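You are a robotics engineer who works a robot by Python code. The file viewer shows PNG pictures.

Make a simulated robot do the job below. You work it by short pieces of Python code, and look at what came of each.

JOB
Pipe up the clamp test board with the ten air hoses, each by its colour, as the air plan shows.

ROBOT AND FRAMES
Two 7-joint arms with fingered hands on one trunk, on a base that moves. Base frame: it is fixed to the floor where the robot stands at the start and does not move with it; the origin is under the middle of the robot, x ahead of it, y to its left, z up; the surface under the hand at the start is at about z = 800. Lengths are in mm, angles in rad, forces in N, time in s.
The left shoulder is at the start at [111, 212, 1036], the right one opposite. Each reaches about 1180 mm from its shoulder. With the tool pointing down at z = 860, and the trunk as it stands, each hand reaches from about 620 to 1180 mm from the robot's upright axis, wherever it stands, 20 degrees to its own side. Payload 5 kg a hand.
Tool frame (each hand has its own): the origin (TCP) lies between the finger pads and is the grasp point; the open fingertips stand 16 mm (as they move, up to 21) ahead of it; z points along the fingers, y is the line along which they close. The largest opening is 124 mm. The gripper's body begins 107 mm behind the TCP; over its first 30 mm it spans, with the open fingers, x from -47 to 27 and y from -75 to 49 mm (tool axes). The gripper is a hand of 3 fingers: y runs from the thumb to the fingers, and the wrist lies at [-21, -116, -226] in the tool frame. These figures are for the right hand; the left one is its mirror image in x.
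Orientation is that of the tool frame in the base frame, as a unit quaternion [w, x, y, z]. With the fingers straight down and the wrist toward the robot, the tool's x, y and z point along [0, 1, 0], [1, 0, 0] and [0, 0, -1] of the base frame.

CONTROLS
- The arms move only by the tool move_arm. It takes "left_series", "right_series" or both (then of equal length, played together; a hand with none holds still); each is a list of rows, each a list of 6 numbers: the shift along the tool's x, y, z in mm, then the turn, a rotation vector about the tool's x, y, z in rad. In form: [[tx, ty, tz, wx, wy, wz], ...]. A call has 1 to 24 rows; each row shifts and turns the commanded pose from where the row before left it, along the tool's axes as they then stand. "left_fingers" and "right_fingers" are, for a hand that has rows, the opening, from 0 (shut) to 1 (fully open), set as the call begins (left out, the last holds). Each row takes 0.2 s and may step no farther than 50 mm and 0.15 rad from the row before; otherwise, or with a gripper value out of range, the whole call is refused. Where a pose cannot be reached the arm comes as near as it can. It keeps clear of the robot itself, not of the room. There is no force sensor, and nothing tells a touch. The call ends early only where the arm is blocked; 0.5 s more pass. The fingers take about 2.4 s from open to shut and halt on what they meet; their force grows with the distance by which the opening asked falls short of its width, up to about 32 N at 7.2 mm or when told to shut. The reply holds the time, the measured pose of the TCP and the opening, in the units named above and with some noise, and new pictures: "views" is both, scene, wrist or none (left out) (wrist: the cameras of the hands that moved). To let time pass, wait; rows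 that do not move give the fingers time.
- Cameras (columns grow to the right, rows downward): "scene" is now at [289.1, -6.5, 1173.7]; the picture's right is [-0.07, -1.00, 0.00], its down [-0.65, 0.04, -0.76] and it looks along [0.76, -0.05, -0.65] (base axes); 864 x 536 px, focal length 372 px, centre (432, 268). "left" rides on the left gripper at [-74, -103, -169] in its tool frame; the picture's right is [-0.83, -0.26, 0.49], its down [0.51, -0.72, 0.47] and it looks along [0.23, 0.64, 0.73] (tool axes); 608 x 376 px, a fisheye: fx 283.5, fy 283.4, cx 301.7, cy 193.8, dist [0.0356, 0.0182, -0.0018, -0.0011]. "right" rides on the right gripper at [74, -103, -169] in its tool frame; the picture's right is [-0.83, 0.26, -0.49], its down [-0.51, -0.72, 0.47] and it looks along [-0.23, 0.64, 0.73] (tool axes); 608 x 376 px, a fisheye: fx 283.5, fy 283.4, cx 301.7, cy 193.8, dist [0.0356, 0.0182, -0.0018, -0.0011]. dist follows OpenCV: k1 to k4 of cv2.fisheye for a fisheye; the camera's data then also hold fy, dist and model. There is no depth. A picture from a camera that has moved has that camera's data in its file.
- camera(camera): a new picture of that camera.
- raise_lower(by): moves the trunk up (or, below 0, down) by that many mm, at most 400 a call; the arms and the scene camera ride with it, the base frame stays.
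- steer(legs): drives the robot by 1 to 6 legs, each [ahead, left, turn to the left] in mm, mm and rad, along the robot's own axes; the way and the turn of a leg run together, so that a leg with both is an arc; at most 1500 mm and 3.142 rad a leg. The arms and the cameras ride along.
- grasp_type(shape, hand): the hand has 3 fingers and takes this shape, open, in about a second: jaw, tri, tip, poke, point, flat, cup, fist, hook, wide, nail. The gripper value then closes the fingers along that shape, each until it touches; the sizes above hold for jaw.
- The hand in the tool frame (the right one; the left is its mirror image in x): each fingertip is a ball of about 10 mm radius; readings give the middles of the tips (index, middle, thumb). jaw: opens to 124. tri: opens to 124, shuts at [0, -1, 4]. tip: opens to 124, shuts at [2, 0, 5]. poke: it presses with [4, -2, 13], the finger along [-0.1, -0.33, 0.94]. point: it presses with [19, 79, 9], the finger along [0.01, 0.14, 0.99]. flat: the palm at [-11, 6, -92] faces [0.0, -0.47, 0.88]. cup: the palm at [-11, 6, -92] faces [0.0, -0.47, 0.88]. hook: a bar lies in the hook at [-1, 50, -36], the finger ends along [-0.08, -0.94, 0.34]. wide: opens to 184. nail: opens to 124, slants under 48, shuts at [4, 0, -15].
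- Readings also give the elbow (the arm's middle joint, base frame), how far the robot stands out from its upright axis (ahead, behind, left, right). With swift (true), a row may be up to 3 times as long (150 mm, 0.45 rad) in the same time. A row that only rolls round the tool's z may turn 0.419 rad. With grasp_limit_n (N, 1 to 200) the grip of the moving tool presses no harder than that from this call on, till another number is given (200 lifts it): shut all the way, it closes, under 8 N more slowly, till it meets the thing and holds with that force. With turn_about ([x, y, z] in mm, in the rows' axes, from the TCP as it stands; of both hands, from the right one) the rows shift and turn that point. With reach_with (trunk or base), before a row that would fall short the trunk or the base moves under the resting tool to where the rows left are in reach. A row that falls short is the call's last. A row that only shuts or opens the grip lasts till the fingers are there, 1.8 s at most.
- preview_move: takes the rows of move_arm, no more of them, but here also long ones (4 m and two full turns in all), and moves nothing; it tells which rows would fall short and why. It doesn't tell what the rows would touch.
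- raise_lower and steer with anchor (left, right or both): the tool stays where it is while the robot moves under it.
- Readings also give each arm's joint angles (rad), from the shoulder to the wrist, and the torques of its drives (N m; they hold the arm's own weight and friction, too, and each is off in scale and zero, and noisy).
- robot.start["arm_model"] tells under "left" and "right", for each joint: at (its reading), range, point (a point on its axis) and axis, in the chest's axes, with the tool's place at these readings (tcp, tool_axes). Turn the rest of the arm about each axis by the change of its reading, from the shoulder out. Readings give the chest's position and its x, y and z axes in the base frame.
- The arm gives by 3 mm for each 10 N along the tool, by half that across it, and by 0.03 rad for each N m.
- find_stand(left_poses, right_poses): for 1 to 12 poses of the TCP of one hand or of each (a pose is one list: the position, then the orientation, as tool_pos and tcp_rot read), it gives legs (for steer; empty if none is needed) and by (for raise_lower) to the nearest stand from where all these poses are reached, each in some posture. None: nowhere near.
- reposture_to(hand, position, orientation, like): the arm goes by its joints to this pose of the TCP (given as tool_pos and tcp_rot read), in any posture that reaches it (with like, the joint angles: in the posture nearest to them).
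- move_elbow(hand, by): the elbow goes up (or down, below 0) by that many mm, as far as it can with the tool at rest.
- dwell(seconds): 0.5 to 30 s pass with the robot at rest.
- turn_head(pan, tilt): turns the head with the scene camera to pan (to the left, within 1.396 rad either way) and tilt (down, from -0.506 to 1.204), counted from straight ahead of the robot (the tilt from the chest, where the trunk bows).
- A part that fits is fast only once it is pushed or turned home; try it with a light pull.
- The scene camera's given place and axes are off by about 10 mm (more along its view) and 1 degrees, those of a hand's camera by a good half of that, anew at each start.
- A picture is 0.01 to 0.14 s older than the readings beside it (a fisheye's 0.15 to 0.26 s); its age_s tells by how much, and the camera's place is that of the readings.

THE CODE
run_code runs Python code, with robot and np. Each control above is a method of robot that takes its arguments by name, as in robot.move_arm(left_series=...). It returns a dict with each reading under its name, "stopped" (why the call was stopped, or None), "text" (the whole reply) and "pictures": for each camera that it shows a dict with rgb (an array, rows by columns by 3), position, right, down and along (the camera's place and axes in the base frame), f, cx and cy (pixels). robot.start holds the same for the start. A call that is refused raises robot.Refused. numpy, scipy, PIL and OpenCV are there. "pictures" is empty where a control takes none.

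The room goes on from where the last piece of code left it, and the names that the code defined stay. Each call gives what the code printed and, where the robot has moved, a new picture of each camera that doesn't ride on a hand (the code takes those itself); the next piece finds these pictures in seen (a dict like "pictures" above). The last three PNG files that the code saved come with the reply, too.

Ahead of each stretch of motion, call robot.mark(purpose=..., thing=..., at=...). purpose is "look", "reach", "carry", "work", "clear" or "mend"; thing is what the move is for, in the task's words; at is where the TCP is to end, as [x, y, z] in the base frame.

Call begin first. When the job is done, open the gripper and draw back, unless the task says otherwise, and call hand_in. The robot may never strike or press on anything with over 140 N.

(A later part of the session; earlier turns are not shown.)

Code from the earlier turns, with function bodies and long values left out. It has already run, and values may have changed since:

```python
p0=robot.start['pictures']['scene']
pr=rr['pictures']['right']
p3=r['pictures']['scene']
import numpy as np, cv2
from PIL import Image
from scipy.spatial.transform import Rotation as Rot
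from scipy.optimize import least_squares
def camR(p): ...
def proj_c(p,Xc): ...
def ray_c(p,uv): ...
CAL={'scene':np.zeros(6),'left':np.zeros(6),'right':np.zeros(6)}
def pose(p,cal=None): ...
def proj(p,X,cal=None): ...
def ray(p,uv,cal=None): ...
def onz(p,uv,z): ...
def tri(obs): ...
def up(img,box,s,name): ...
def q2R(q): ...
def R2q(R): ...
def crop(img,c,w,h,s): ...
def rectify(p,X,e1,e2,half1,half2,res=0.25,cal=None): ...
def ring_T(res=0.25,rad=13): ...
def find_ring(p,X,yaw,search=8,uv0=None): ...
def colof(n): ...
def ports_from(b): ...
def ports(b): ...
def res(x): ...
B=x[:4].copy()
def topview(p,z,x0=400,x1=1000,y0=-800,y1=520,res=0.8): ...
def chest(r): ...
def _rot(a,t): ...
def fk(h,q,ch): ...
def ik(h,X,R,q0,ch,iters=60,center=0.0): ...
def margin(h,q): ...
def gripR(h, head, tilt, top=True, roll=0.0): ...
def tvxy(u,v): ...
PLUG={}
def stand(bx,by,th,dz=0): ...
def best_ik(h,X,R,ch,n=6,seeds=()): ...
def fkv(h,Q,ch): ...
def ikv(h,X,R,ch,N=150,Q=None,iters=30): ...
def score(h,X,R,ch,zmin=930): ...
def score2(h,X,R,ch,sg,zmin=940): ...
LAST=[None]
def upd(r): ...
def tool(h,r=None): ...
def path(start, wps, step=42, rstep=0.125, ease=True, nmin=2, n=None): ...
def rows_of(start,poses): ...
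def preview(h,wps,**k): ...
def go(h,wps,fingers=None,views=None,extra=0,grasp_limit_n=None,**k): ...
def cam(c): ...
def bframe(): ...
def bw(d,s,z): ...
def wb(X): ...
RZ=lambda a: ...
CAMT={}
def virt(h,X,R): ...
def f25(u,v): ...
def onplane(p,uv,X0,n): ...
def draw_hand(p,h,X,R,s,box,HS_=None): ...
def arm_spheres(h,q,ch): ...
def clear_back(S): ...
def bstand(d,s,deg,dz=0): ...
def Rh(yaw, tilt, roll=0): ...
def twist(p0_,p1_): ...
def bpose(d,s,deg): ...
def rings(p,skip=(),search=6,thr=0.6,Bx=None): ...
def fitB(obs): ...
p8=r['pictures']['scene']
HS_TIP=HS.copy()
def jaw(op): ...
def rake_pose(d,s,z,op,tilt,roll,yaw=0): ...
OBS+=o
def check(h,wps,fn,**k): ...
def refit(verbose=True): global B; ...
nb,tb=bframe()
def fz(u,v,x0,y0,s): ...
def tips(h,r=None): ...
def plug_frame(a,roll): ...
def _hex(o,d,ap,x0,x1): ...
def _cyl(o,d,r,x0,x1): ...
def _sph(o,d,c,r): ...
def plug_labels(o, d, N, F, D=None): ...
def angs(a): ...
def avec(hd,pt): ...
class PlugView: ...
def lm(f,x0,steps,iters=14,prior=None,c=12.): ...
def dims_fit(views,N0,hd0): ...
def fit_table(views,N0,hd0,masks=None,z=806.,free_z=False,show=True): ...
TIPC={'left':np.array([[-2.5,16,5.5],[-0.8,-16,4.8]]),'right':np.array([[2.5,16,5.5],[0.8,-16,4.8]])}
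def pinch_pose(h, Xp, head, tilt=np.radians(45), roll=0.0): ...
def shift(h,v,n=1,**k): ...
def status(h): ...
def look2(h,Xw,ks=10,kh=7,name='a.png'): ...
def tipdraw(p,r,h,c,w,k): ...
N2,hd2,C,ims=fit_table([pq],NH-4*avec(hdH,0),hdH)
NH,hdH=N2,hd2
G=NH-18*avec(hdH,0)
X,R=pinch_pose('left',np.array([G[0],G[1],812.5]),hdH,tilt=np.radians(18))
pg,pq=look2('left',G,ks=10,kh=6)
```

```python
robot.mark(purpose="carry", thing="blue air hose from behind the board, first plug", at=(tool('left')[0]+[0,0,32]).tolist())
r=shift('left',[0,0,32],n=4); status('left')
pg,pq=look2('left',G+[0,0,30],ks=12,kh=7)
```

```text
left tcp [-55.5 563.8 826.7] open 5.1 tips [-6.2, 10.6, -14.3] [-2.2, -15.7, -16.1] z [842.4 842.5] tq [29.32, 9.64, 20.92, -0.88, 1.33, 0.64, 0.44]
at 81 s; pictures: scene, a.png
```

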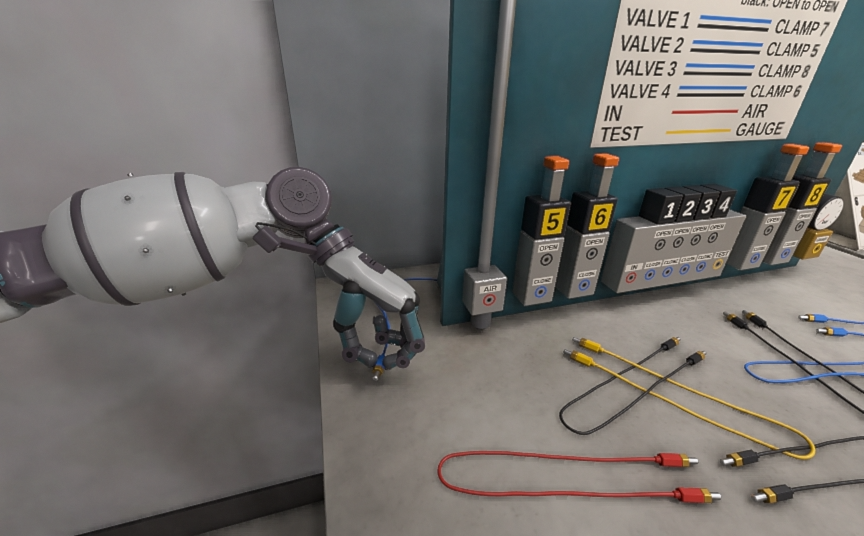

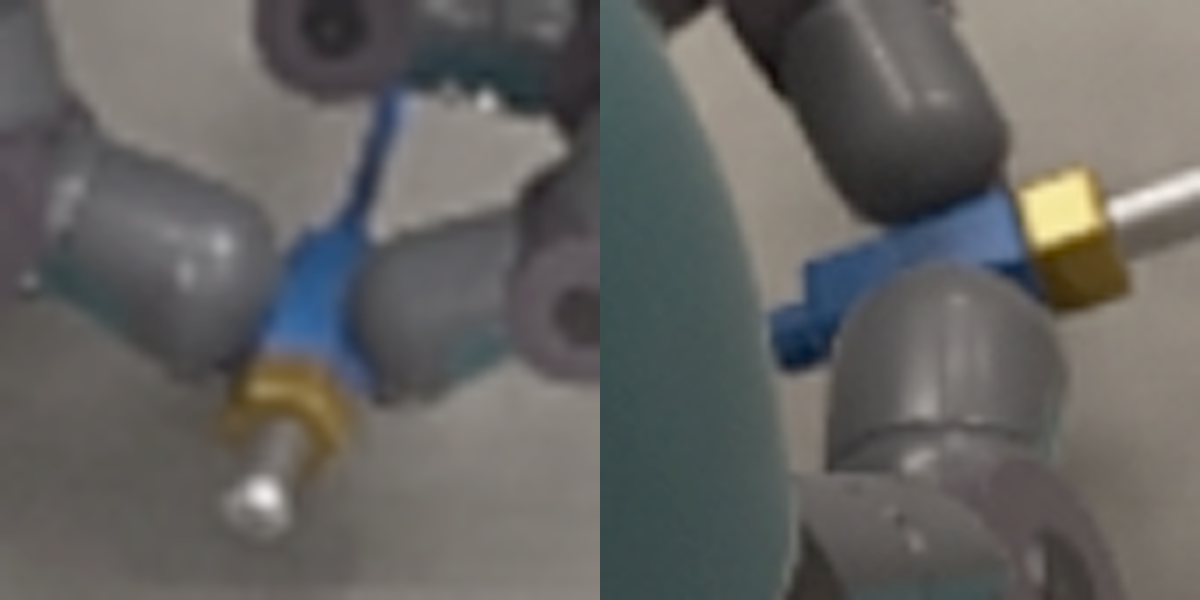

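```python
src8 = r'''
def finger_mask(p,h,r,N=None,a=None,grow=1.0):
    X,R=tool(h,r); m=np.array([1 if h=='left' else -1,1,1]); ft=np.array(r[h+'_fingertips'])
    caps=[(ft[0],ft[0]+m*np.array([-1,24,-9]),9.5),(ft[2],ft[2]+m*np.array([0,-32,-8]),11.0),(ft[1],ft[1]+np.array([0,12,18]),11)]
    caps+=[(m*np.array([-2,-53,-57]),m*np.array([-3,-45,-82]),18),(m*np.array([-3,-45,-82]),m*np.array([-3,-38,-108]),21),(ft[2]+np.array([0,-32,-8]),m*np.array([-2,-53,-57]),13)]
    M=np.zeros(p['rgb'].shape[:2],np.uint8); o,Rc=pose(p)
    for c0,c1,rad in caps:
        for f in np.linspace(0,1,7):
            W_=X+R@(c0+(c1-c0)*f); d=W_-o; L=np.linalg.norm(d); d/=L
            if d@Rc[:,2]<0.2: continue
            e1=np.cross(d,[0,0.1,1.]); e1/=np.linalg.norm(e1); e2=np.cross(d,e1); k=np.arange(16)*np.pi/8
            uv=proj(p,W_+(rad+grow)*(np.cos(k)[:,None]*e1+np.sin(k)[:,None]*e2))
            if np.abs(uv).max()<5000: cv2.fillConvexPoly(M,np.round(uv).astype(np.int32),1)
    return M
def fit_free(views,N0,a0,masks,roll0=0.,prior=None,x0=-34,stages=((1.3,14),(0.7,10.5)),k=6):
    hd,pt=angs(a0); x=np.r_[N0,hd,pt,roll0]
    un=lambda x:(x[:3],plug_frame(avec(x[3],x[4]),x[5]))
    for blur,rad in stages:
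        vs=[PlugView(p,x[:3],avec(x[3],x[4]),mask=masks[i],blur=blur+(0.5 if p['name']=='right' else 0),rad=rad,x0=x0,x1=20,ss=2 if blur>1 else 3) for i,p in enumerate(views)]
        x,C,sd=lm(lambda x:np.concatenate([v.res(*un(x)) for v in vs]),x,[.35,.35,.35,.02,.02,.06],iters=10,prior=prior)
    ims=[cv2.resize(v.show(*un(x),k=k),(330,330)) for v in vs]
    return x,C,sd,ims
'''
exec(src8); open('lib8.py','w').write(src8)
r=LAST[0]; c=tips('left')[[0,2]].mean(0)
Nt=tri([(pq,proj(pq,G+[0,0,30])[0]//1+np.array([290/12-25,415/12-25])),(pg,proj(pg,G+[0,0,30])[0]//1+np.array([(1110-600)/7-42.5,232/7-42.5]))]); print(Nt-c)
for init in (Nt,):
    x,C,sd,ims=fit_free([pq,pg],init,avec(hdH,0.1),[finger_mask(pq,'left',r),finger_mask(pg,'left',r)])
    a=avec(x[3],x[4]); X,R=tool('left')
    print(x[:3],np.degrees(x[3:]),np.degrees(hdH),C,sd); print('tool',R.T@(x[:3]-X),R.T@a,'pinch rel',plug_frame(a,0).T@(c-x[:3]))
Image.fromarray(np.hstack(ims)).resize((1320,660)).save('a.png')
```

```text
[-18.73   1.86  -5.1 ]
[721.39 474.36 836.34] [170.65   2.13   5.91] 166.46791425332333 3.439691745472388 [0.04 0.06 0.08 0.   0.   0.  ]
tool [-21.45  -0.49  -3.19] [-0.96  0.02  0.27] pinch rel [-19.9   -1.84   6.82]
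at 81 s; pictures: a.png
```

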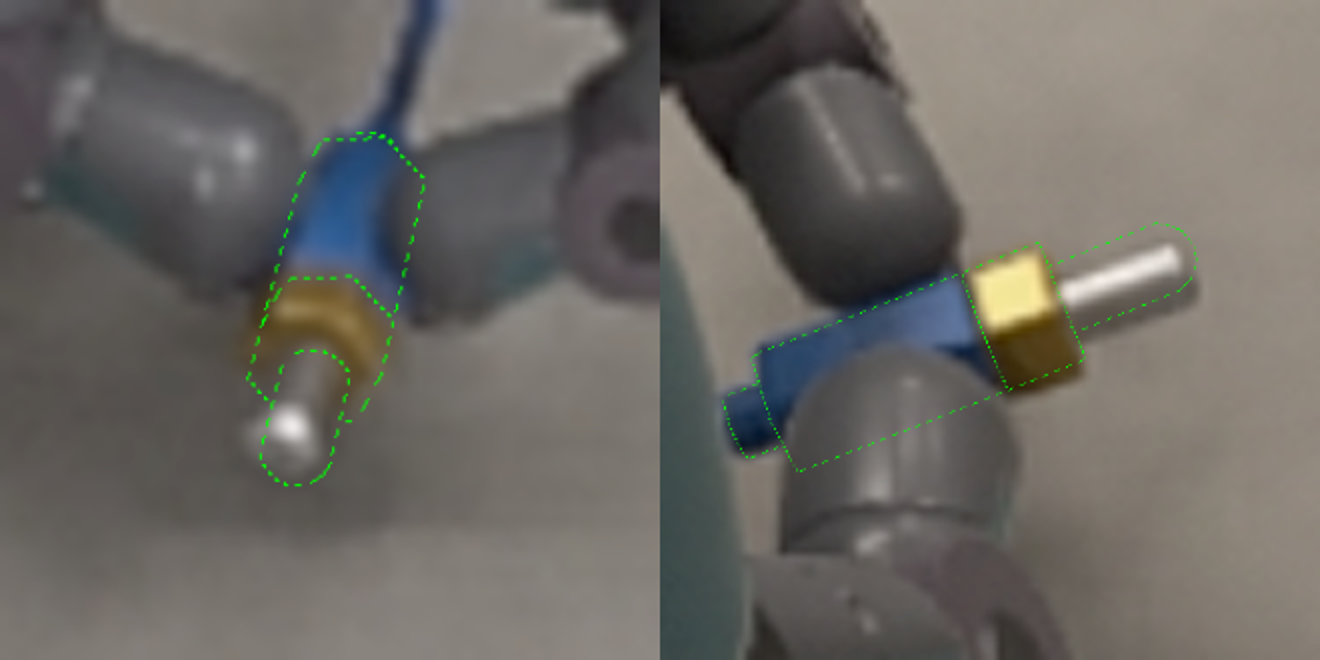

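```python
print('wall foot',[wb(X).round() for X in onz(pq,[(200,531),(323,503)],0)],'skirting top',[wb(X).round() for X in onplane(pq,[(75,535),(322,474)],bw(300,0,0),nb)])
HS_NAIL=np.array([[-3,-16,-16,11],[-3,-32,-20,11],[-2,-48,-24,14],[-2,-52,-42,12],[-2,-54,-60,15],[-3,-45,-82,19],[-3,-38,-108,20],
[-6,12,-14,10],[-7,36,-24,12],[-8,54,-52,13],[-9,45,-76,13],[-12,35,-100,17]]+HS_TIP[10:].tolist(),float)
HS=HS_NAIL
TIPC['left']=np.array([[-6.0,12,-14.3],[-2.6,-16,-16.0]])
def hp(h,d,s,z,hd,tilt=18,roll=0): return pinch_pose(h,bw(d,s,z),B[3]+np.radians(hd),np.radians(tilt),np.radians(roll))
W=[hp('left',20,585,885,180),hp('left',130,640,900,225),hp('left',205,720,920,262,roll=-15),hp('left',222,840,980,270,roll=-25),hp('left',222,930,1060,270,roll=-25)]
for w in W: print(wb(w[0]+w[1]@np.array([21,-116,-226])).round())
W2=[hp('left',20,585,885,180),hp('left',130,640,900,225),hp('left',205,720,920,262,roll=15),hp('left',222,840,980,270,roll=25),hp('left',222,930,1060,270,roll=25)]
for w in W2: print(wb(w[0]+w[1]@np.array([21,-116,-226])).round())
for Wx in (W,W2): print(check('left',Wx,clear_back)); print(preview('left',Wx))
```

```text
wall foot [array([ 303., 1075.,    0.]), array([286., 728.,   0.])] skirting top [array([ 300., 1329.,  129.]), array([300., 716., 120.])]
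[  93.  714. 1075.]
[  91.  783. 1090.]
[ 141.  803. 1137.]
[ 186.  913. 1207.]
[ 186. 1003. 1287.]
[  93.  714. 1075.]
[  91.  783. 1090.]
[  43.  816. 1070.]
[  25.  913. 1098.]
[  25. 1003. 1178.]
[84, 80, 81, 79, 85, 95, 111, 121, 104, 88, 75, 61, 46, 30, 29, 24, 17, 10, 3, -3, -6, -5, -4, -4]
every row is in reach
left fingertips at the last pose, as now bent (base frame): [[969.0, 878.0, 1050.0], [964.0, 909.0, 1097.0], [945.0, 874.0, 1062.0]]
[84, 80, 81, 79, 85, 95, 111, 121, 104, 89, 75, 66, 52, 40, 40, 40, 38, 36, 34, 32, 29, 30, 31, 32]
every row is in reach
left fingertips at the last pose, as now bent (base frame): [[969.0, 879.0, 1062.0], [929.0, 903.0, 1092.0], [944.0, 875.0, 1051.0]]
at 81 s; pictures: scene
```

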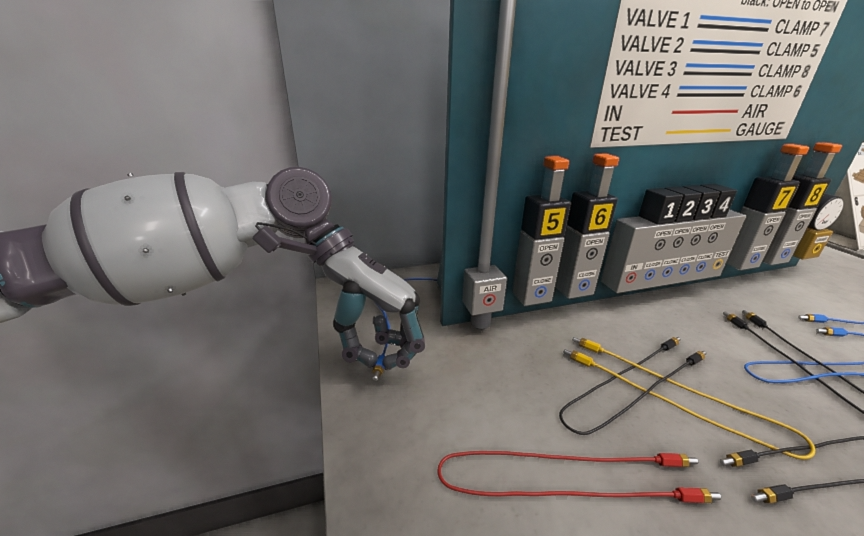

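```python
W2=[hp('left',20,585,885,180),hp('left',130,640,900,225),hp('left',200,720,920,260,roll=15),hp('left',214,810,965,265,roll=25)]
robot.mark(purpose="carry", thing="blue air hose from behind the board", at=W2[-1][0].tolist())
r=go('left',W2,step=32,grasp_limit_n=12); status('left')
c=tips('left')[[0,2]].mean(0)
pg,pq=look2('left',c,ks=10,kh=7)
```

```text
left at [976.  756.2 947.7] err [ 0.4 -0.8 -4.1] rot err 0.008 open 4.2 q [ 1.96  1.83 -1.24  2.12  0.68 -0.86  1.53] elbow [458.2, 1130.8, 1070.2]
left tcp [223.  808.1 947.7] open 4.2 tips [-6.2, 10.6, -14.3] [-2.2, -15.7, -16.1] z [966.3 955.2] tq [12.16, 10.96, 21.19, -3.43, -1.1, 0.76, 0.51]
at 85 s; pictures: scene, a.png
```

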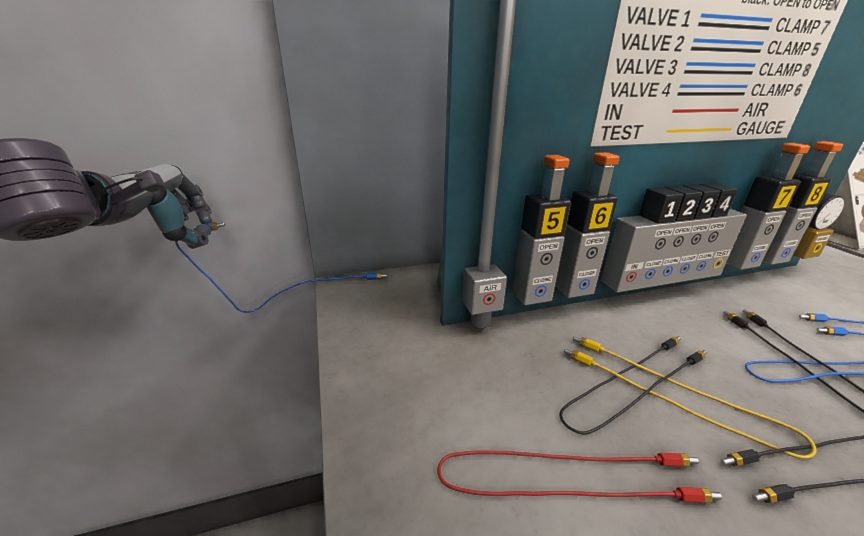

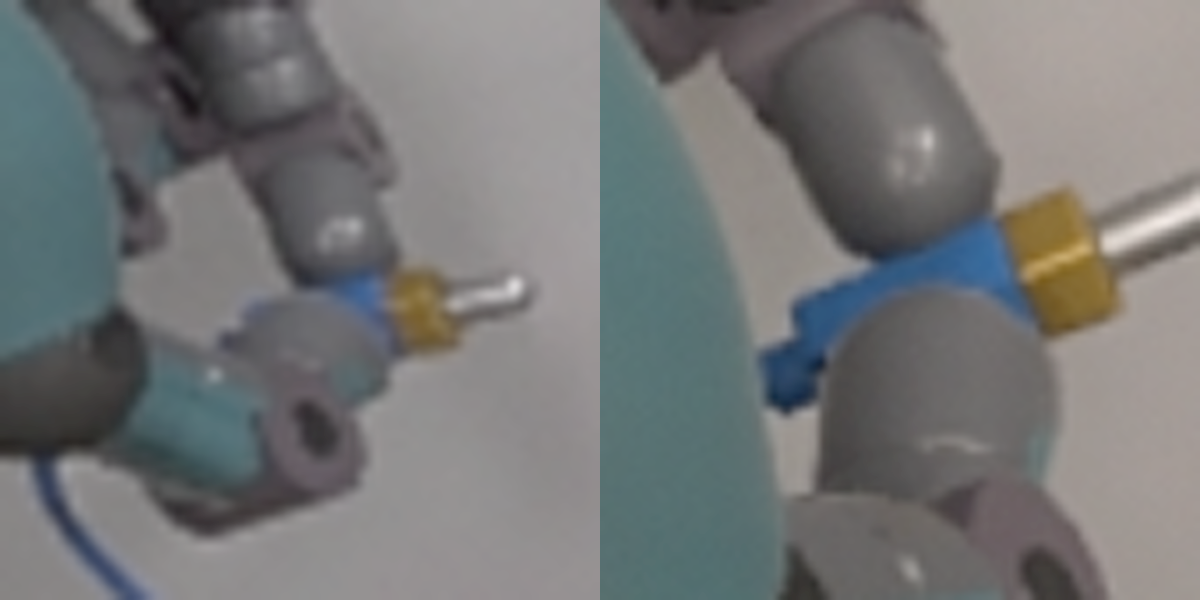

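```python
print('H2',wb(onz(pq,[(378,276)],806)[0]))
TIPC['right']=TIPC['left']*np.array([-1,1,1])
def sc(h,XR,ch):
    Q,m,pts=ikv(h,XR[0],XR[1],ch,120); k=(pts[:,3,2]>930)&(Q[:,5]<0)
    return m[k].max() if k.any() else -1
PB={k:np.r_[wb(v[0])[:2],np.degrees(v[1]-B[3])] for k,v in PLUG.items()}
for k in PB: print(k,PB[k].round(),end='; ')
print()
for st in ((-1050,60,0,100),(-980,60,0,100),(-980,60,0,200),(-900,60,0,200),(-980,-100,0,150),(-980,220,0,150)):
    ch=bstand(*st); print(st)
    for h,ss,rolls in (('right',(200,60,-20,-102,-378),(-14,0,20)),('left',(378,102,20,-60,-200),(14,0,-20))):
        print('  ',h,ss,[np.round([sc(h,hp(h,-20,s,882,0,20,ro),ch) for s in ss],2).tolist() for ro in rolls])
    print('   right picks',[(k,round(sc('right',hp('right',PB[k][0],PB[k][1],812,PB[k][2]),ch),2)) for k in ('Y2','B2','G2','C1','E2','F2')])
    print('   left picks',[(k,round(sc('left',hp('left',PB[k][0],PB[k][1],812,PB[k][2]),ch),2)) for k in ('red2','A2','D2','C1','Y2')],round(sc('left',hp('left',-60,545,812,0),ch),2))
```

```text
H2 [240.05 519.74 806.  ]
red1 [-268.  269. -110.]; red2 [-308.  282. -107.]; B1 [-291.  178.   85.]; B2 [-333.  184.   84.]; G1 [-355. -156.   91.]; G2 [-393. -155.   93.]; D1 [-237. -229. -105.]; D2 [-274. -221. -112.]; E1 [-121. -233.   72.]; E2 [-158. -217.   72.]; F1 [ -75. -534.  -46.]; F2 [-102. -563.  -45.]; C1 [-93. -74.  -9.]; C2 [ -99. -111.  -11.]; A1 [-105.  101.  -79.]; A2 [-144.   90.  -78.]; Y1 [-77. 225.  28.]; Y2 [-97. 259.  29.]; 
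(-1050, 60, 0, 100)
   right (200, 60, -20, -102, -378) [[-1.0, -1.0, 0.19, 0.2, 0.42], [-1.0, 0.21, 0.27, 0.36, 0.46], [-1.0, 0.42, 0.44, 0.47, 0.64]]
   left (378, 102, 20, -60, -200) [[0.31, 0.22, -1.0, -1.0, -1.0], [0.43, 0.27, -1.0, -1.0, -1.0], [0.61, 0.42, 0.36, -1.0, -1.0]]
   right picks [('Y2', np.float64(0.19)), ('B2', np.float64(0.53)), ('G2', np.float64(0.23)), ('C1', np.float64(0.17)), ('E2', np.float64(0.8)), ('F2', -1)]
   left picks [('red2', np.float64(0.52)), ('A2', np.float64(0.81)), ('D2', np.float64(0.58)), ('C1', np.float64(0.18)), ('Y2', np.float64(0.06))] 0.44
(-980, 60, 0, 100)
   right (200, 60, -20, -102, -378) [[-1.0, -1.0, 0.12, 0.06, 0.38], [0.08, 0.1, 0.25, 0.29, 0.39], [0.24, 0.24, 0.28, 0.31, 0.5]]
   left (378, 102, 20, -60, -200) [[0.34, 0.26, 0.12, -1.0, -1.0], [0.35, 0.24, 0.24, 0.15, -1.0], [0.37, 0.24, 0.2, 0.26, -1.0]]
   right picks [('Y2', np.float64(0.28)), ('B2', np.float64(0.37)), ('G2', np.float64(0.08)), ('C1', np.float64(0.05)), ('E2', np.float64(0.6)), ('F2', np.float64(0.34))]
   left picks [('red2', np.float64(0.35)), ('A2', np.float64(0.68)), ('D2', np.float64(0.61)), ('C1', np.float64(0.21)), ('Y2', -1)] 0.52
(-980, 60, 0, 200)
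   right (200, 60, -20, -102, -378) [[-1.0, 0.11, 0.24, 0.25, 0.39], [-1.0, 0.23, 0.18, 0.26, 0.51], [0.27, 0.29, 0.22, 0.36, 0.63]]
   left (378, 102, 20, -60, -200) [[0.33, 0.23, 0.11, -1.0, -1.0], [0.34, 0.25, 0.23, 0.09, -1.0], [0.49, 0.25, 0.28, 0.29, -1.0]]
   right picks [('Y2', np.float64(0.26)), ('B2', np.float64(0.47)), ('G2', np.float64(0.19)), ('C1', np.float64(0.05)), ('E2', np.float64(0.69)), ('F2', np.float64(0.43))]
   left picks [('red2', np.float64(0.44)), ('A2', np.float64(0.76)), ('D2', np.float64(0.58)), ('C1', np.float64(0.24)), ('Y2', np.float64(0.03))] 0.49
(-900, 60, 0, 200)
   right (200, 60, -20, -102, -378) [[0.06, 0.05, 0.01, 0.05, 0.28], [0.11, 0.09, 0.09, 0.13, 0.34], [0.13, 0.03, 0.13, 0.25, 0.53]]
   left (378, 102, 20, -60, -200) [[0.17, -1.0, 0.03, -1.0, -1.0], [0.11, 0.08, 0.04, 0.07, -1.0], [0.39, 0.17, 0.1, 0.09, 0.12]]
   right picks [('Y2', np.float64(0.25)), ('B2', np.float64(0.32)), ('G2', np.float64(0.03)), ('C1', -1), ('E2', np.float64(0.49)), ('F2', np.float64(0.33))]
   left picks [('red2', np.float64(0.27)), ('A2', np.float64(0.55)), ('D2', np.float64(0.61)), ('C1', np.float64(0.07)), ('Y2', np.float64(0.09))] 0.44
(-980, -100, 0, 150)
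   right (200, 60, -20, -102, -378) [[-1.0, -1.0, 0.06, 0.17, 0.27], [-1.0, -1.0, 0.19, 0.24, 0.35], [-1.0, 0.24, 0.24, 0.27, 0.28]]
   left (378, 102, 20, -60, -200) [[0.35, 0.22, 0.1, 0.09, -1.0], [0.43, 0.02, 0.24, 0.22, 0.18], [0.67, 0.37, 0.27, 0.25, 0.24]]
   right picks [('Y2', -1), ('B2', np.float64(0.4)), ('G2', np.float64(0.12)), ('C1', -1), ('E2', np.float64(0.63)), ('F2', np.float64(0.22))]
   left picks [('red2', np.float64(0.55)), ('A2', np.float64(0.67)), ('D2', np.float64(0.57)), ('C1', np.float64(0.05)), ('Y2', np.float64(0.06))] 0.65
(-980, 220, 0, 150)
   right (200, 60, -20, -102, -378) [[0.11, 0.22, 0.14, 0.25, 0.52], [0.25, 0.25, 0.3, 0.3, 0.51], [0.26, 0.34, 0.39, 0.5, 0.63]]
   left (378, 102, 20, -60, -200) [[0.13, -1.0, -1.0, -1.0, -1.0], [0.27, 0.13, -1.0, -1.0, -1.0], [0.33, 0.19, 0.11, -1.0, -1.0]]
   right picks [('Y2', np.float64(0.19)), ('B2', np.float64(0.25)), ('G2', np.float64(0.27)), ('C1', np.float64(0.19)), ('E2', np.float64(0.77)), ('F2', -1)]
   left picks [('red2', np.float64(0.36)), ('A2', np.float64(0.71)), ('D2', np.float64(0.27)), ('C1', -1), ('Y2', -1)] 0.32
at 85 s; pictures: none, as the robot has not moved
```

```python
W=[hp('left',120,730,1010,275,roll=10),hp('left',20,650,1050,288,roll=0)]
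print(check('left',W,clear_back)); t=preview('left',W); print(t)
if t.startswith('every'):
    robot.mark(purpose="carry", thing="blue air hose from behind the board", at=(W[-1][0]+[0,0,140]).tolist())
    r=go('left',W,step=36)
    r=upd(robot.raise_lower(by=140)); print(r['text'])
```

```text
[53, 78, 103, 130, 154, 173, 173, 169]
every row is in reach
left fingertips at the last pose, as now bent (base frame): [[813.0, 574.0, 1051.0], [781.0, 594.0, 1098.0], [789.0, 561.0, 1051.0]]
left at [ 802.5  571.4 1034.5] err [-0.8  3.   0.2] rot err 0.003 open 3.5 q [ 2.42  1.3  -1.23  2.28  1.17 -2.01  2.03] elbow [645.9, 988.8, 1076.3]
time: 92.4
left_tool_pos: [805.5, 569.7, 1174.9]
left_tcp_rot: [0.143, 0.459, 0.874, -0.064]
left_opening: 4.5
left_shape: nail
left_fingertips: [[-6.2, 10.6, -14.3], [11.8, -2.5, -69.5], [-3.5, -16.2, -16.6]]
left_joint angles: [2.243, 1.258, -1.197, 2.218, 1.127, -2.009, 1.998]
left_joint torques: [26.11, -1.77, 18.3, -6.03, -1.11, 0.13, 0.38]
left_elbow: [632.4, 985.1, 1213.6]
right_tool_pos: [552.7, -135.9, 1350.9]
right_tcp_rot: [-0.001, 0.879, 0.476, -0.001]
right_opening: 118.5
right_shape: tip
right_fingertips: [[1.7, 67.1, 4.3], [-13.0, -3.9, -57.6], [-0.7, -71.1, 1.7]]
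right_joint angles: [0.051, 2.405, 0.771, 1.454, 1.979, -1.14, 0.497]
right_joint torques: [34.02, 16.34, 11.72, -11.05, -0.27, 0.91, 0.1]
right_elbow: [17.3, -9.3, 1493.3]
trunk travel left (down, up): [-373.0, 191.0]
robot x, y, heading: [60.0, 578.5, -0.576]
stands out: [880.0, 279.0, 743.0, 610.0]
chest position: [115.5, 540.6, 1187.4]
chest axes: [[0.7154, -0.465, -0.5216], [0.5449, 0.8385, -0.0001], [0.4374, -0.2841, 0.8532]]
head pan, tilt: [0.45, 0.499]
at 92 s; pictures: scene
```

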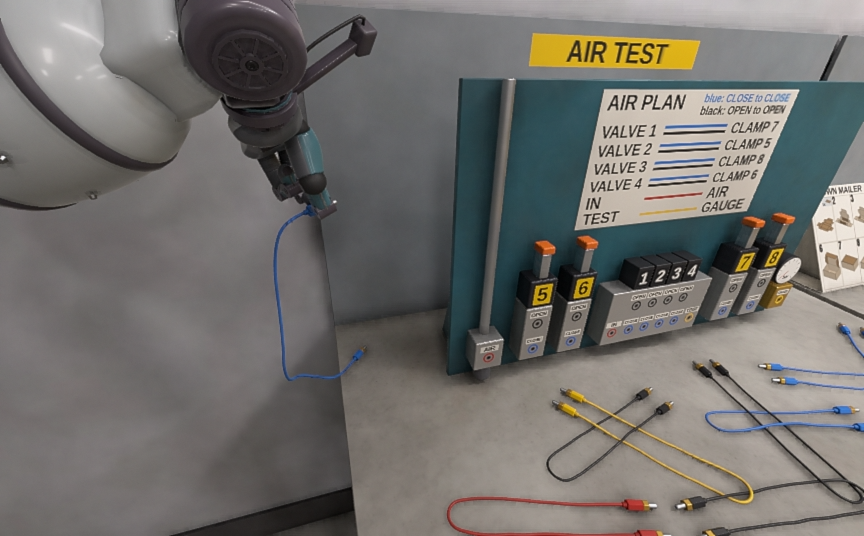

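```python
ps=seen['scene']; ps['name']='scene'; print('H2',wb(onz(ps,[(360,354)],806)[0]))
W=[hp('left',-10,530,1190,290,roll=-15)]
print(check('left',W,clear_back)); t=preview('left',W); print(t)
if t.startswith('every'):
    robot.mark(purpose="carry", thing="blue air hose from behind the board", at=W[-1][0].tolist())
    r=go('left',W,step=30)
```

```text
H2 [153.2  602.99 806.  ]
[157, 135, 116, 104, 95]
every row is in reach
left fingertips at the last pose, as now bent (base frame): [[800.0, 450.0, 1187.0], [779.0, 474.0, 1238.0], [778.0, 436.0, 1195.0]]
left at [ 788.3  442.  1175.3] err [-1.  -1.2  1.1] rot err 0.004 open 3.8 q [ 2.5   1.03 -1.51  2.01  1.43 -1.89  2.25] elbow [672.9, 896.8, 1284.2]
at 94 s; pictures: scene
```

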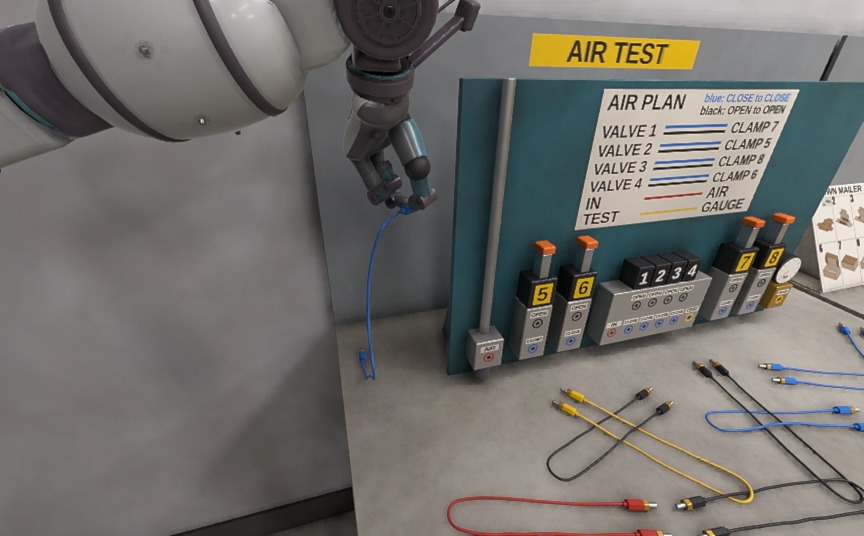

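```python
r=LAST[0]; bx,by,th=r['robot x, y, heading']; c_,R_=chest(r); ch0=(RZ(-th)@(c_-np.array([bx,by,0])),RZ(-th)@R_); print(ch0)
cur=r['robot x, y, heading']; m1=bpose(-850,560,-28); m2=bpose(-990,100,0)
robot.mark(purpose="carry", thing="blue air hose from behind the board", at=bw(-304,386,1175).tolist())
r=upd(robot.steer(legs=[twist(cur,m1),twist(m1,m2)])); print(r['stopped'],r['robot x, y, heading'],m2); status('left')
r=upd(robot.turn_head(pan=0.0,tilt=0.68)); pm=r['pictures']['scene']; pm['name']='scene'
o=rings(pm); b,e=fitB(o); print(len(o),b-B,e)
```

```text
(array([  67.46,   -1.97, 1187.4 ]), array([[ 0.85,  0.  ,  0.52],
       [-0.  ,  1.  , -0.  ],
       [-0.52, -0.  ,  0.85]]))
None [-106.3, -148.8, 0.162] [np.float64(-107.49749792245191), np.float64(-137.50182046661064), np.float64(0.16128351107816494)]
left tcp [-308.4  371.5 1175.9] open 3.9 tips [-6.2, 10.6, -14.3] [-4.5, -15.3, -15.9] z [1188.5 1195.5] tq [32.32, -6.05, 19.1, -6.44, -0.92, 0.11, 0.38]
20 [-0.05  0.35  0.07 -0.  ] 0.025159781377987203
at 104 s; pictures: scene
```

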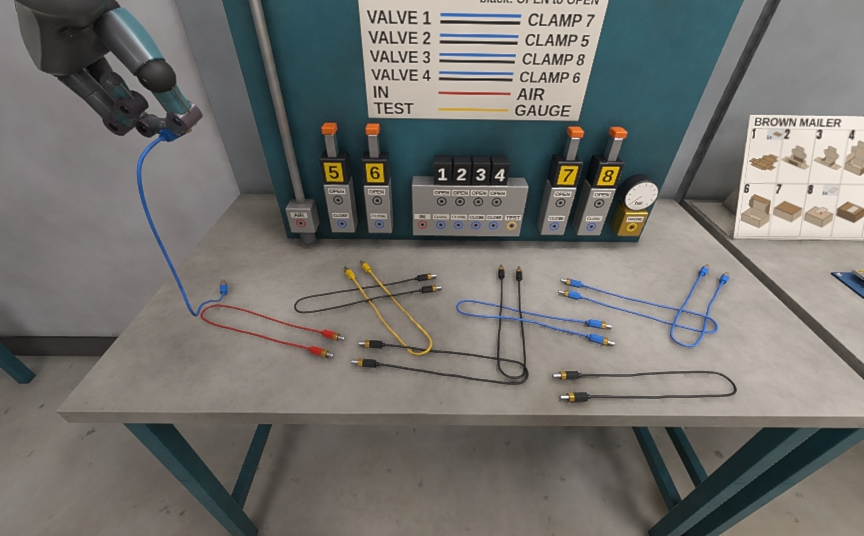

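```python
OBS+=o
PF={}
for k,views in (('Y2',[p0,p3,pm,p8]),('Y1',[p0,p3,pm,p8])):
    X,hd=PLUG[k]; N,hd,C,im=fit_table(views,X+avec(hd,0)*18,hd+0.05); PF[k]=(N,hd); print(k,wb(N),np.degrees(hd-B[3]).round(1),round(C,2))
    Image.fromarray(np.hstack(im)).save(k+'.png')
def lat(h,hd):
    # unit vector toward the index finger's side for a plug heading hd
    l=np.array([-np.sin(hd),np.cos(hd),0]); return l if h=='left' else -l
N,hd=PF['Y2']; G=N-18*avec(hd,0)
Wh=pinch_pose('right',np.array([G[0],G[1],850])-22*avec(hd,0),hd,np.radians(18))
mid=hp('right',-230,-20,1050,60,15,10)
print(preview('right',[mid,Wh]))
Q,m,pts=ikv('right',Wh[0],Wh[1],chest(LAST[0]),300); k=(Q[:,5]<0)
for i in np.argsort(-m*k)[:60:12]: print(m[i].round(2),Q[i].round(2),wb(pts[i,3]).round())
```

```text
Y2 [-82.61 268.13 806.01] 35.1 1.97
Y1 [-59.7  235.37 806.02] 37.3 1.88
right hand would fall short: row 13, 14, 15, 16, 17, 18, 19, 20 (row 13: joint 2 at its end (1 is at the shoulder); short by 18.0 mm and 0.017 rad; another posture of the arm reaches the last pose; with reach_with the robot looks for a place from which the rows are in reach)
right fingertips at the last pose, as now bent (base frame): [[776.0, 93.0, 833.0], [707.0, 131.0, 885.0], [692.0, 203.0, 831.0]]
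0.36 [ 2.14 -0.04 -1.92  1.2   1.05 -1.55  2.52] [-433.  -72. 1174.]
0.18 [ 1.77 -0.02 -1.34  1.2   0.44 -1.82  2.22] [-458.  -82. 1019.]
0.14 [ 1.67 -0.05 -1.18  1.2   0.25 -1.86  2.11] [-475.  -68.  979.]
0.13 [ 1.53 -0.12 -0.95  1.2  -0.03 -1.88  1.94] [-505.  -37.  932.]
0.3 [ 2.27 -0.1  -2.13  1.2  -1.89  1.41 -0.56] [-439.  -46. 1227.]
at 104 s; pictures: scene, Y2.png, Y1.png
```

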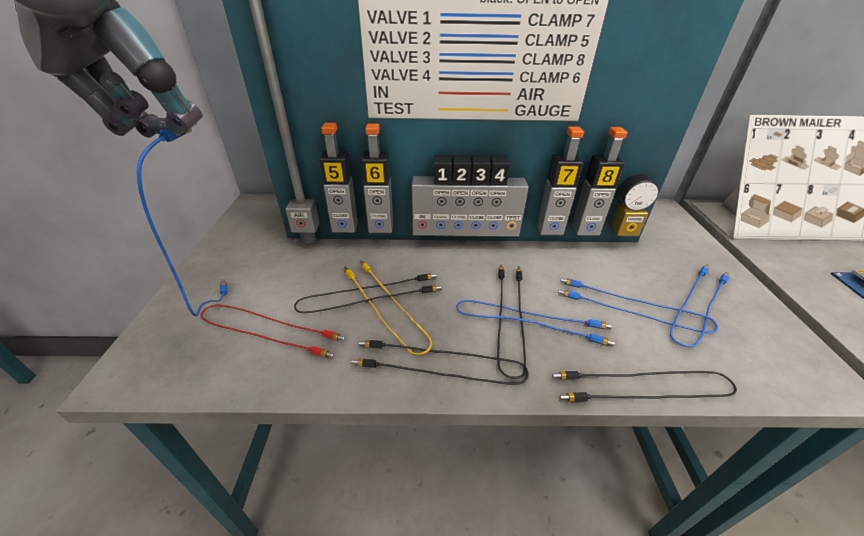

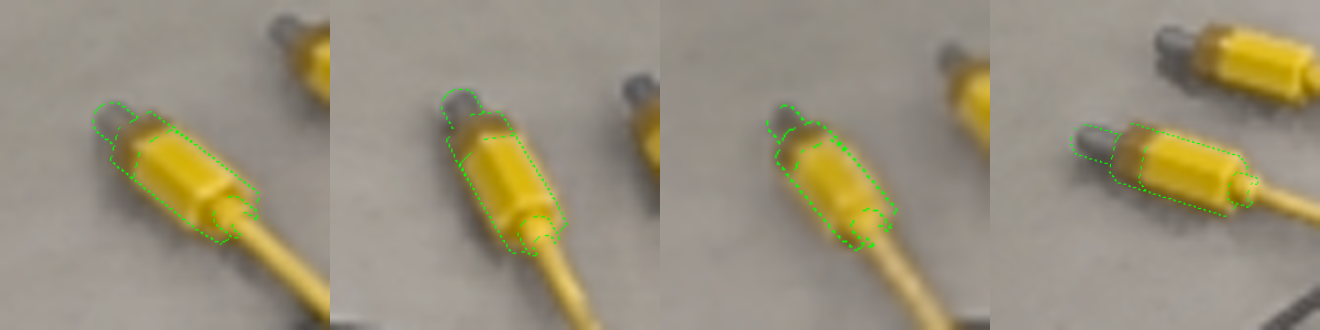

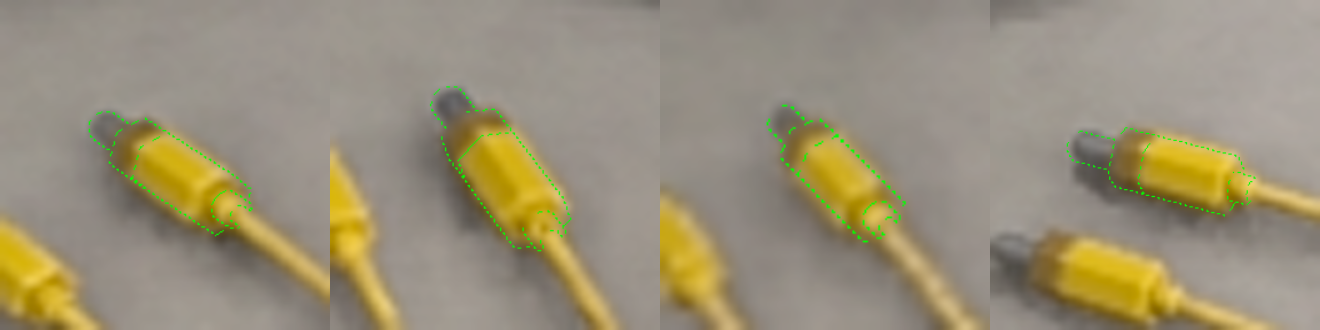

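```python
def clear_front(S):
    n,t=bframe(); d=(S[:,:3]-B[:3])@n; s=(S[:,:3]-B[:3])@t; z=S[:,2]; r=S[:,3]
    def box(d0,s0,s1,z0,z1): return (np.sqrt(np.maximum(d0-d,0)**2+np.maximum(np.maximum(s0-s,s-s1),0)**2+np.maximum(np.maximum(z0-z,z-z1),0)**2)-r).min()
    comp=min(box(0,-126,126,845,1035),box(0,172,228,845,1040),box(0,257,313,845,1040),box(0,-228,-172,845,1040),box(0,-313,-257,845,1040),box(0,348,408,800,925),box(-3,-418,-338,845,990),
             box(5,186,214,1030,1115),box(5,271,299,1030,1115),box(5,-214,-186,1030,1115),box(5,-299,-271,1030,1115),box(10,364,392,900,1340))
    return box(47,-440,440,800,1340),comp,box(-420,-650,650,0,800)
ch=chest(LAST[0]); qn=np.array(LAST[0]['right_joint angles'])
for nm,Pm in (('mid',hp('right',-230,120,960,50,18,10)),('hover',Wh)):
    Q,m,pts=ikv('right',Pm[0],Pm[1],ch,400); k=(Q[:,5]<0)&(Q[:,2]<0); i=np.argmax(m*k); qg=Q[i]; print(nm,m[i],qg)
    for f in np.linspace(0,1,9):
        q=qn+(qg-qn)*f; X,R,pts_,_=fk('right',q,ch); print('  ',wb(X).round(),wb(pts_[3]).round(),np.round(clear_front(arm_spheres('right',q,ch))))
```

```text
mid 0.43674167030761657 [ 2.53  0.36 -2.08  1.85  1.29 -1.28  2.48]
   [-194. -240. 1352.] [-711. -427. 1489.] [185. 297. 556.]
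   [-269. -467. 1327.] [-828. -516. 1438.] [264. 372. 532.]
   [-330. -583. 1210.] [-894. -576. 1332.] [380. 419. 412.]
   [-325. -564. 1061.] [-889. -600. 1208.] [376. 350. 254.]
   [-268. -428.  954.] [-814. -588. 1112.] [284. 239. 135.]
   [-216. -228.  916.] [-698. -541. 1076.] [220. 173.  93.]
   [-208.  -34.  922.] [-580. -466. 1113.] [202. 155. 103.]
   [-228.   92.  931.] [-500. -369. 1212.] [220. 173. 122.]
   [-230.  120.  944.] [-482. -261. 1343.] [228. 181. 147.]
hover 0.3850843525439793 [ 2.07 -0.02 -1.81  1.2   0.94 -1.62  2.48]
   [-194. -240. 1352.] [-711. -427. 1489.] [185. 297. 556.]
   [-264. -517. 1308.] [-818. -528. 1415.] [274. 386. 512.]
   [-338. -671. 1145.] [-877. -587. 1288.] [431. 442. 348.]
   [-349. -668.  932.] [-866. -599. 1143.] [438. 414. 132.]
   [-294. -527.  758.] [-790. -561. 1023.] [311. 279. -17.]
   [-218. -307.  674.] [-671. -478.  960.] [166. 116. -25.]
   [-163.  -80.  677.] [-549. -362.  968.] [101.  54. -25.]
   [-133.  106.  735.] [-461. -225. 1039.] [109.  64. -14.]
   [-114.  243.  834.] [-433.  -81. 1143.] [131.  84.  39.]
at 104 s; pictures: none, as the robot has not moved
```

```python
Pm=hp('right',-230,120,1000,50,18,10)
Q,m,pts=ikv('right',Pm[0],Pm[1],ch,500); k=(Q[:,5]<0)&(Q[:,2]<0)&(pts[:,3,2]<1270); i=np.argmax(m*k); qg=Q[i]; print(m[i],qg,wb(pts[i,3]))
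cl=[min(clear_front(arm_spheres('right',qn+(qg-qn)*f,ch))) for f in np.linspace(0,1,12)]; print(np.round(cl))
robot.mark(purpose="reach", thing="yellow air hose, first plug", at=Wh[0].tolist())
if min(cl)>50:
    r=upd(robot.grasp_type(shape='nail',hand='right'))
    r=upd(robot.reposture_to(hand='right',position=Pm[0].tolist(),orientation=R2q(Pm[1]),like=qg.tolist())); print(r['stopped'],r['time'],r['right_joint angles'],wb(np.array(r['right_elbow'])))
    t=preview('right',[Wh],step=26); print(t)
    if t.startswith('every'):
        r=go('right',[Wh],fingers=0.16,n=10,grasp_limit_n=5); status('right')
        pg=cam('right'); up(pg['rgb'],(0,0,608,376),2,'a.png')
```

```text
0.440016090304584 [ 2.31  0.45 -1.73  1.84  1.17 -1.57  2.36] [-470.98 -299.15 1256.1 ]
[185. 236. 318. 392. 298. 200. 134. 106. 108. 130. 159. 181.]
None 113.7 [2.279, 0.454, -1.677, 1.848, 1.143, -1.609, 2.335] [-470.32 -299.54 1235.9 ]
every row is in reach
right fingertips at the last pose, as now bent (base frame): [[775.0, 92.0, 834.0], [707.0, 130.0, 887.0], [691.0, 202.0, 833.0]]
right at [733.6 144.5 839.9] err [-0.8 -0.2  5.6] rot err 0.004 open 22.5 q [ 2.07 -0.01 -1.81  1.2   0.94 -1.62  2.48] elbow [473.0, -226.8, 1146.8]
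right tcp [-114.5  243.3  839.9] open 22.5 tips [5.2, 18.9, -13.3] [3.4, -22.6, -16.6] z [854.5 856.4] tq [50.54, -1.41, 12.34, -1.22, -1.2, -0.62, 0.11]
at 116 s; pictures: scene, a.png
```

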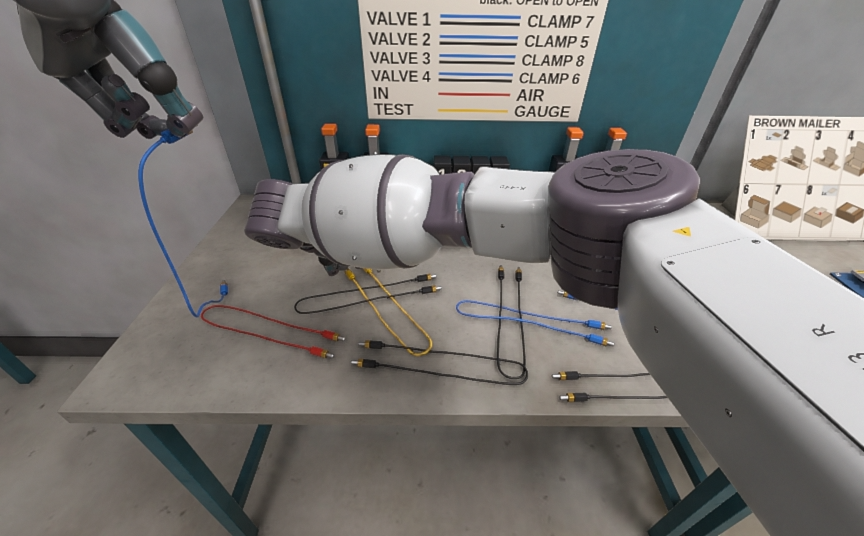

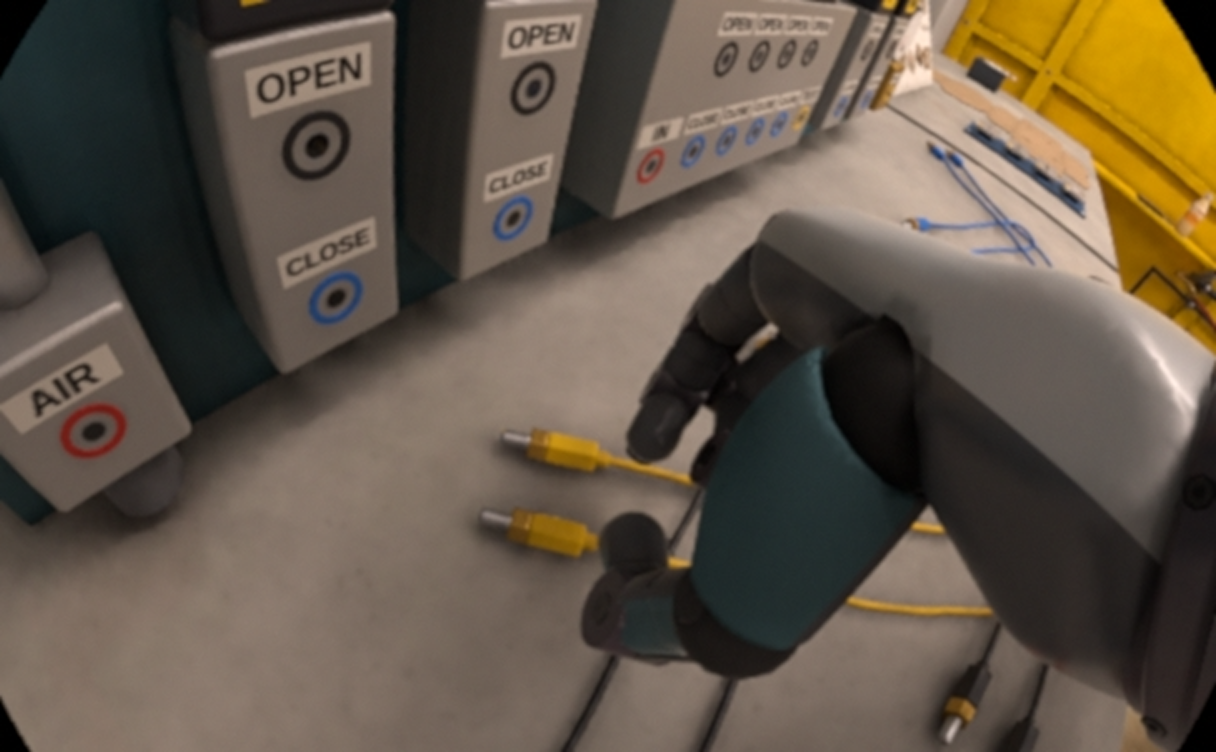

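```python
o=rings(pg,search=8,thr=0.65); Pp=ports(B)
print([(n,round(s,2),(proj(pg,Pp[n])[0]-uv).round(1).tolist()) for p,n,uv,s in o])
OBS+=o; refit(); nb,tb=bframe(); Pp=ports(B)
print([(n,(proj(pg,Pp[n])[0]-uv).round(2).tolist()) for p,n,uv,s in o])
N,hd,C,im=fit_table([pg],*PF['Y2'],masks=[finger_mask(pg,'right',LAST[0])]); print(wb(N),np.degrees(hd-B[3]),C,wb(PF['Y2'][0]))
c=tips('right')[[0,2]].mean(0)
Image.fromarray(np.hstack([cv2.resize(im[0],(600,600)),tipdraw(pg,None,'right',proj(pg,c)[0],120,5)])).save('a.png')
```

```text
[('AIR', 0.96, [2.5, 0.8]), ('5O', 0.96, [0.1, 1.8]), ('5C', 0.96, [1.1, 0.9]), ('6O', 0.96, [-0.0, 0.7]), ('6C', 0.96, [0.8, 0.6]), ('IN', 0.84, [1.1, -0.0]), ('1O', 0.82, [0.8, -0.3]), ('2O', 0.76, [1.0, -0.5]), ('3O', 0.7, [1.1, -0.6]), ('1C', 0.71, [1.2, -0.1])]
B [885.75 -76.98 874.95] 9.251 rms 0.79
scene [  0.86 -11.55  11.43] [ 0.27  0.49 -0.72]
left [-0.5   4.66  4.78] [0.01 0.14 0.27]
right [0.35 2.54 4.81] [ 0.07 -0.04  0.51]
[('AIR', [1.77, -1.11]), ('5O', [-0.31, 0.47]), ('5C', [0.42, -0.17]), ('6O', [-0.83, 0.22]), ('6C', [0.07, 0.08]), ('IN', [0.38, -0.02]), ('1O', [-0.14, -0.13]), ('2O', [0.09, -0.2]), ('3O', [0.26, -0.2]), ('1C', [0.45, -0.0])]
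[-85.35 269.11 806.  ] 37.24331761169431 0.9849177539925376 [-82.64 267.9  806.01]
at 116 s; pictures: a.png
```

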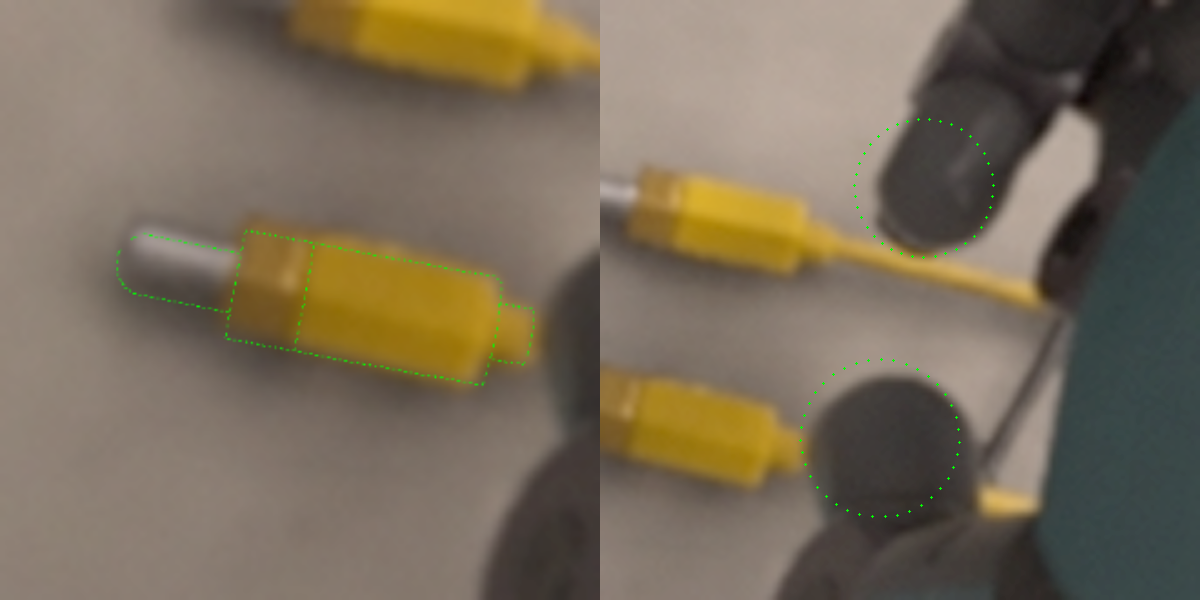

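```python
def pnp(p,obs,sp=2.0,sr=0.008):
    Pp=ports(B); X=np.array([Pp[n] for _,n,_,_ in obs]); U=np.array([uv for _,_,uv,_ in obs]); c0=CAL[p['name']]
    w=np.array([0.12 if s>0.85 else 0.3 for *_,s in obs])
    f=lambda c:np.r_[((proj(p,X,c)-U)/w[:,None]).ravel(),(c-c0)/np.array([sp]*3+[sr]*3)]
    s=least_squares(f,c0,loss='soft_l1',x_scale=[1,1,1,.004,.004,.004]); return s.x,proj(p,X,s.x)-U
c,e=pnp(pg,o); print(c[:3],np.degrees(c[3:])); print([(t[1],x.round(2).tolist()) for t,x in zip(o,e)])
print(pg['age_s'],pg['position'],tool('right')[0]+tool('right')[1]@np.array([74,-103,-169.]))
pg2=cam('right'); o2=rings(pg2,search=5,thr=0.65); c2,e2=pnp(pg2,o2); print(c2[:3],np.degrees(c2[3:]),pg2['position'],pg2['age_s']); print([(t[1],x.round(2).tolist()) for t,x in zip(o2,e2)])
print(pg['along'],pg2['along'])
```

```text
[-2.42  1.12  5.5 ] [-0.15  0.64  0.36]
[('AIR', [0.03, -0.01]), ('5O', [-0.01, -0.02]), ('5C', [-0.01, 0.01]), ('6O', [-0.01, -0.04]), ('6C', [-0.01, 0.04]), ('IN', [0.08, -0.01]), ('1O', [-0.0, 0.01]), ('2O', [0.02, -0.0]), ('3O', [-0.01, 0.05]), ('1C', [0.01, 0.04])]
0.216 [ 685.6  242.4 1021.5] [ 684.35  240.04 1021.81]
[-2.45  1.08  5.46] [-0.17  0.66  0.35] [ 685.6  242.4 1021.5] 0.216
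[('AIR', [0.03, -0.01]), ('5O', [-0.01, -0.01]), ('5C', [-0.02, 0.01]), ('6O', [-0.0, -0.03]), ('6C', [-0.01, 0.04]), ('IN', [0.06, -0.01]), ('1O', [-0.03, 0.01]), ('2O', [0.01, -0.01]), ('3O', [-0.0, 0.04]), ('1C', [-0.02, 0.01])]
[ 0.4  -0.52 -0.76] [ 0.4  -0.52 -0.76]
at 116 s; pictures: none, as the robot has not moved
```

```python
X,R=tool('right'); print(R.T@(pg['position']-X),CAMT['right'][0], np.degrees(Rot.from_matrix(CAMT['right'][1].T@R.T@camR(pg)).as_rotvec()))
OBS=[t for t in OBS if not(t[0] is pr and t[3]<0.6)]
refit(); nb,tb=bframe(); Pp=ports(B)
print([(n,(proj(p,Pp[n])[0]-uv).round(2).tolist()) for p,n,uv,s in OBS if p is pg or p is pr])
N,hd,C,im=fit_table([pg],*PF['Y2'],masks=[finger_mask(pg,'right',LAST[0])]); print(wb(N),np.degrees(hd-B[3]),C,wb(PF['Y2'][0]))
c=tips('right')[[0,2]].mean(0)
Image.fromarray(np.hstack([cv2.resize(im[0],(600,600)),tipdraw(pg,None,'right',proj(pg,c)[0],120,5)])).save('a.png')
```

```text
[  76.2  -104.15 -167.97] [  75.7 -102.5 -167.7] [-0.01 -0.02  0.17]
B [885.73 -77.01 874.93] 9.249 rms 0.75
scene [  0.88 -11.54  11.43] [ 0.27  0.49 -0.72]
left [-0.48  4.66  4.78] [0.02 0.14 0.27]
right [0.32 2.67 4.99] [ 0.1  -0.03  0.5 ]
[('6O', [-0.03, -0.04]), ('1O', [-0.32, 0.06]), ('2O', [-0.33, 0.06]), ('7O', [-0.45, 0.39]), ('AIR', [1.54, -1.18]), ('5O', [-0.38, 0.32]), ('5C', [0.33, -0.22]), ('6O', [-0.84, 0.16]), ('6C', [0.04, 0.07]), ('IN', [0.37, 0.02]), ('1O', [-0.14, -0.1]), ('2O', [0.09, -0.15]), ('3O', [0.25, -0.14]), ('1C', [0.44, 0.05])]
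[-85.29 269.03 806.  ] 37.103774287218386 0.9878377655418347 [-82.63 267.93 806.01]
at 116 s; pictures: a.png
```

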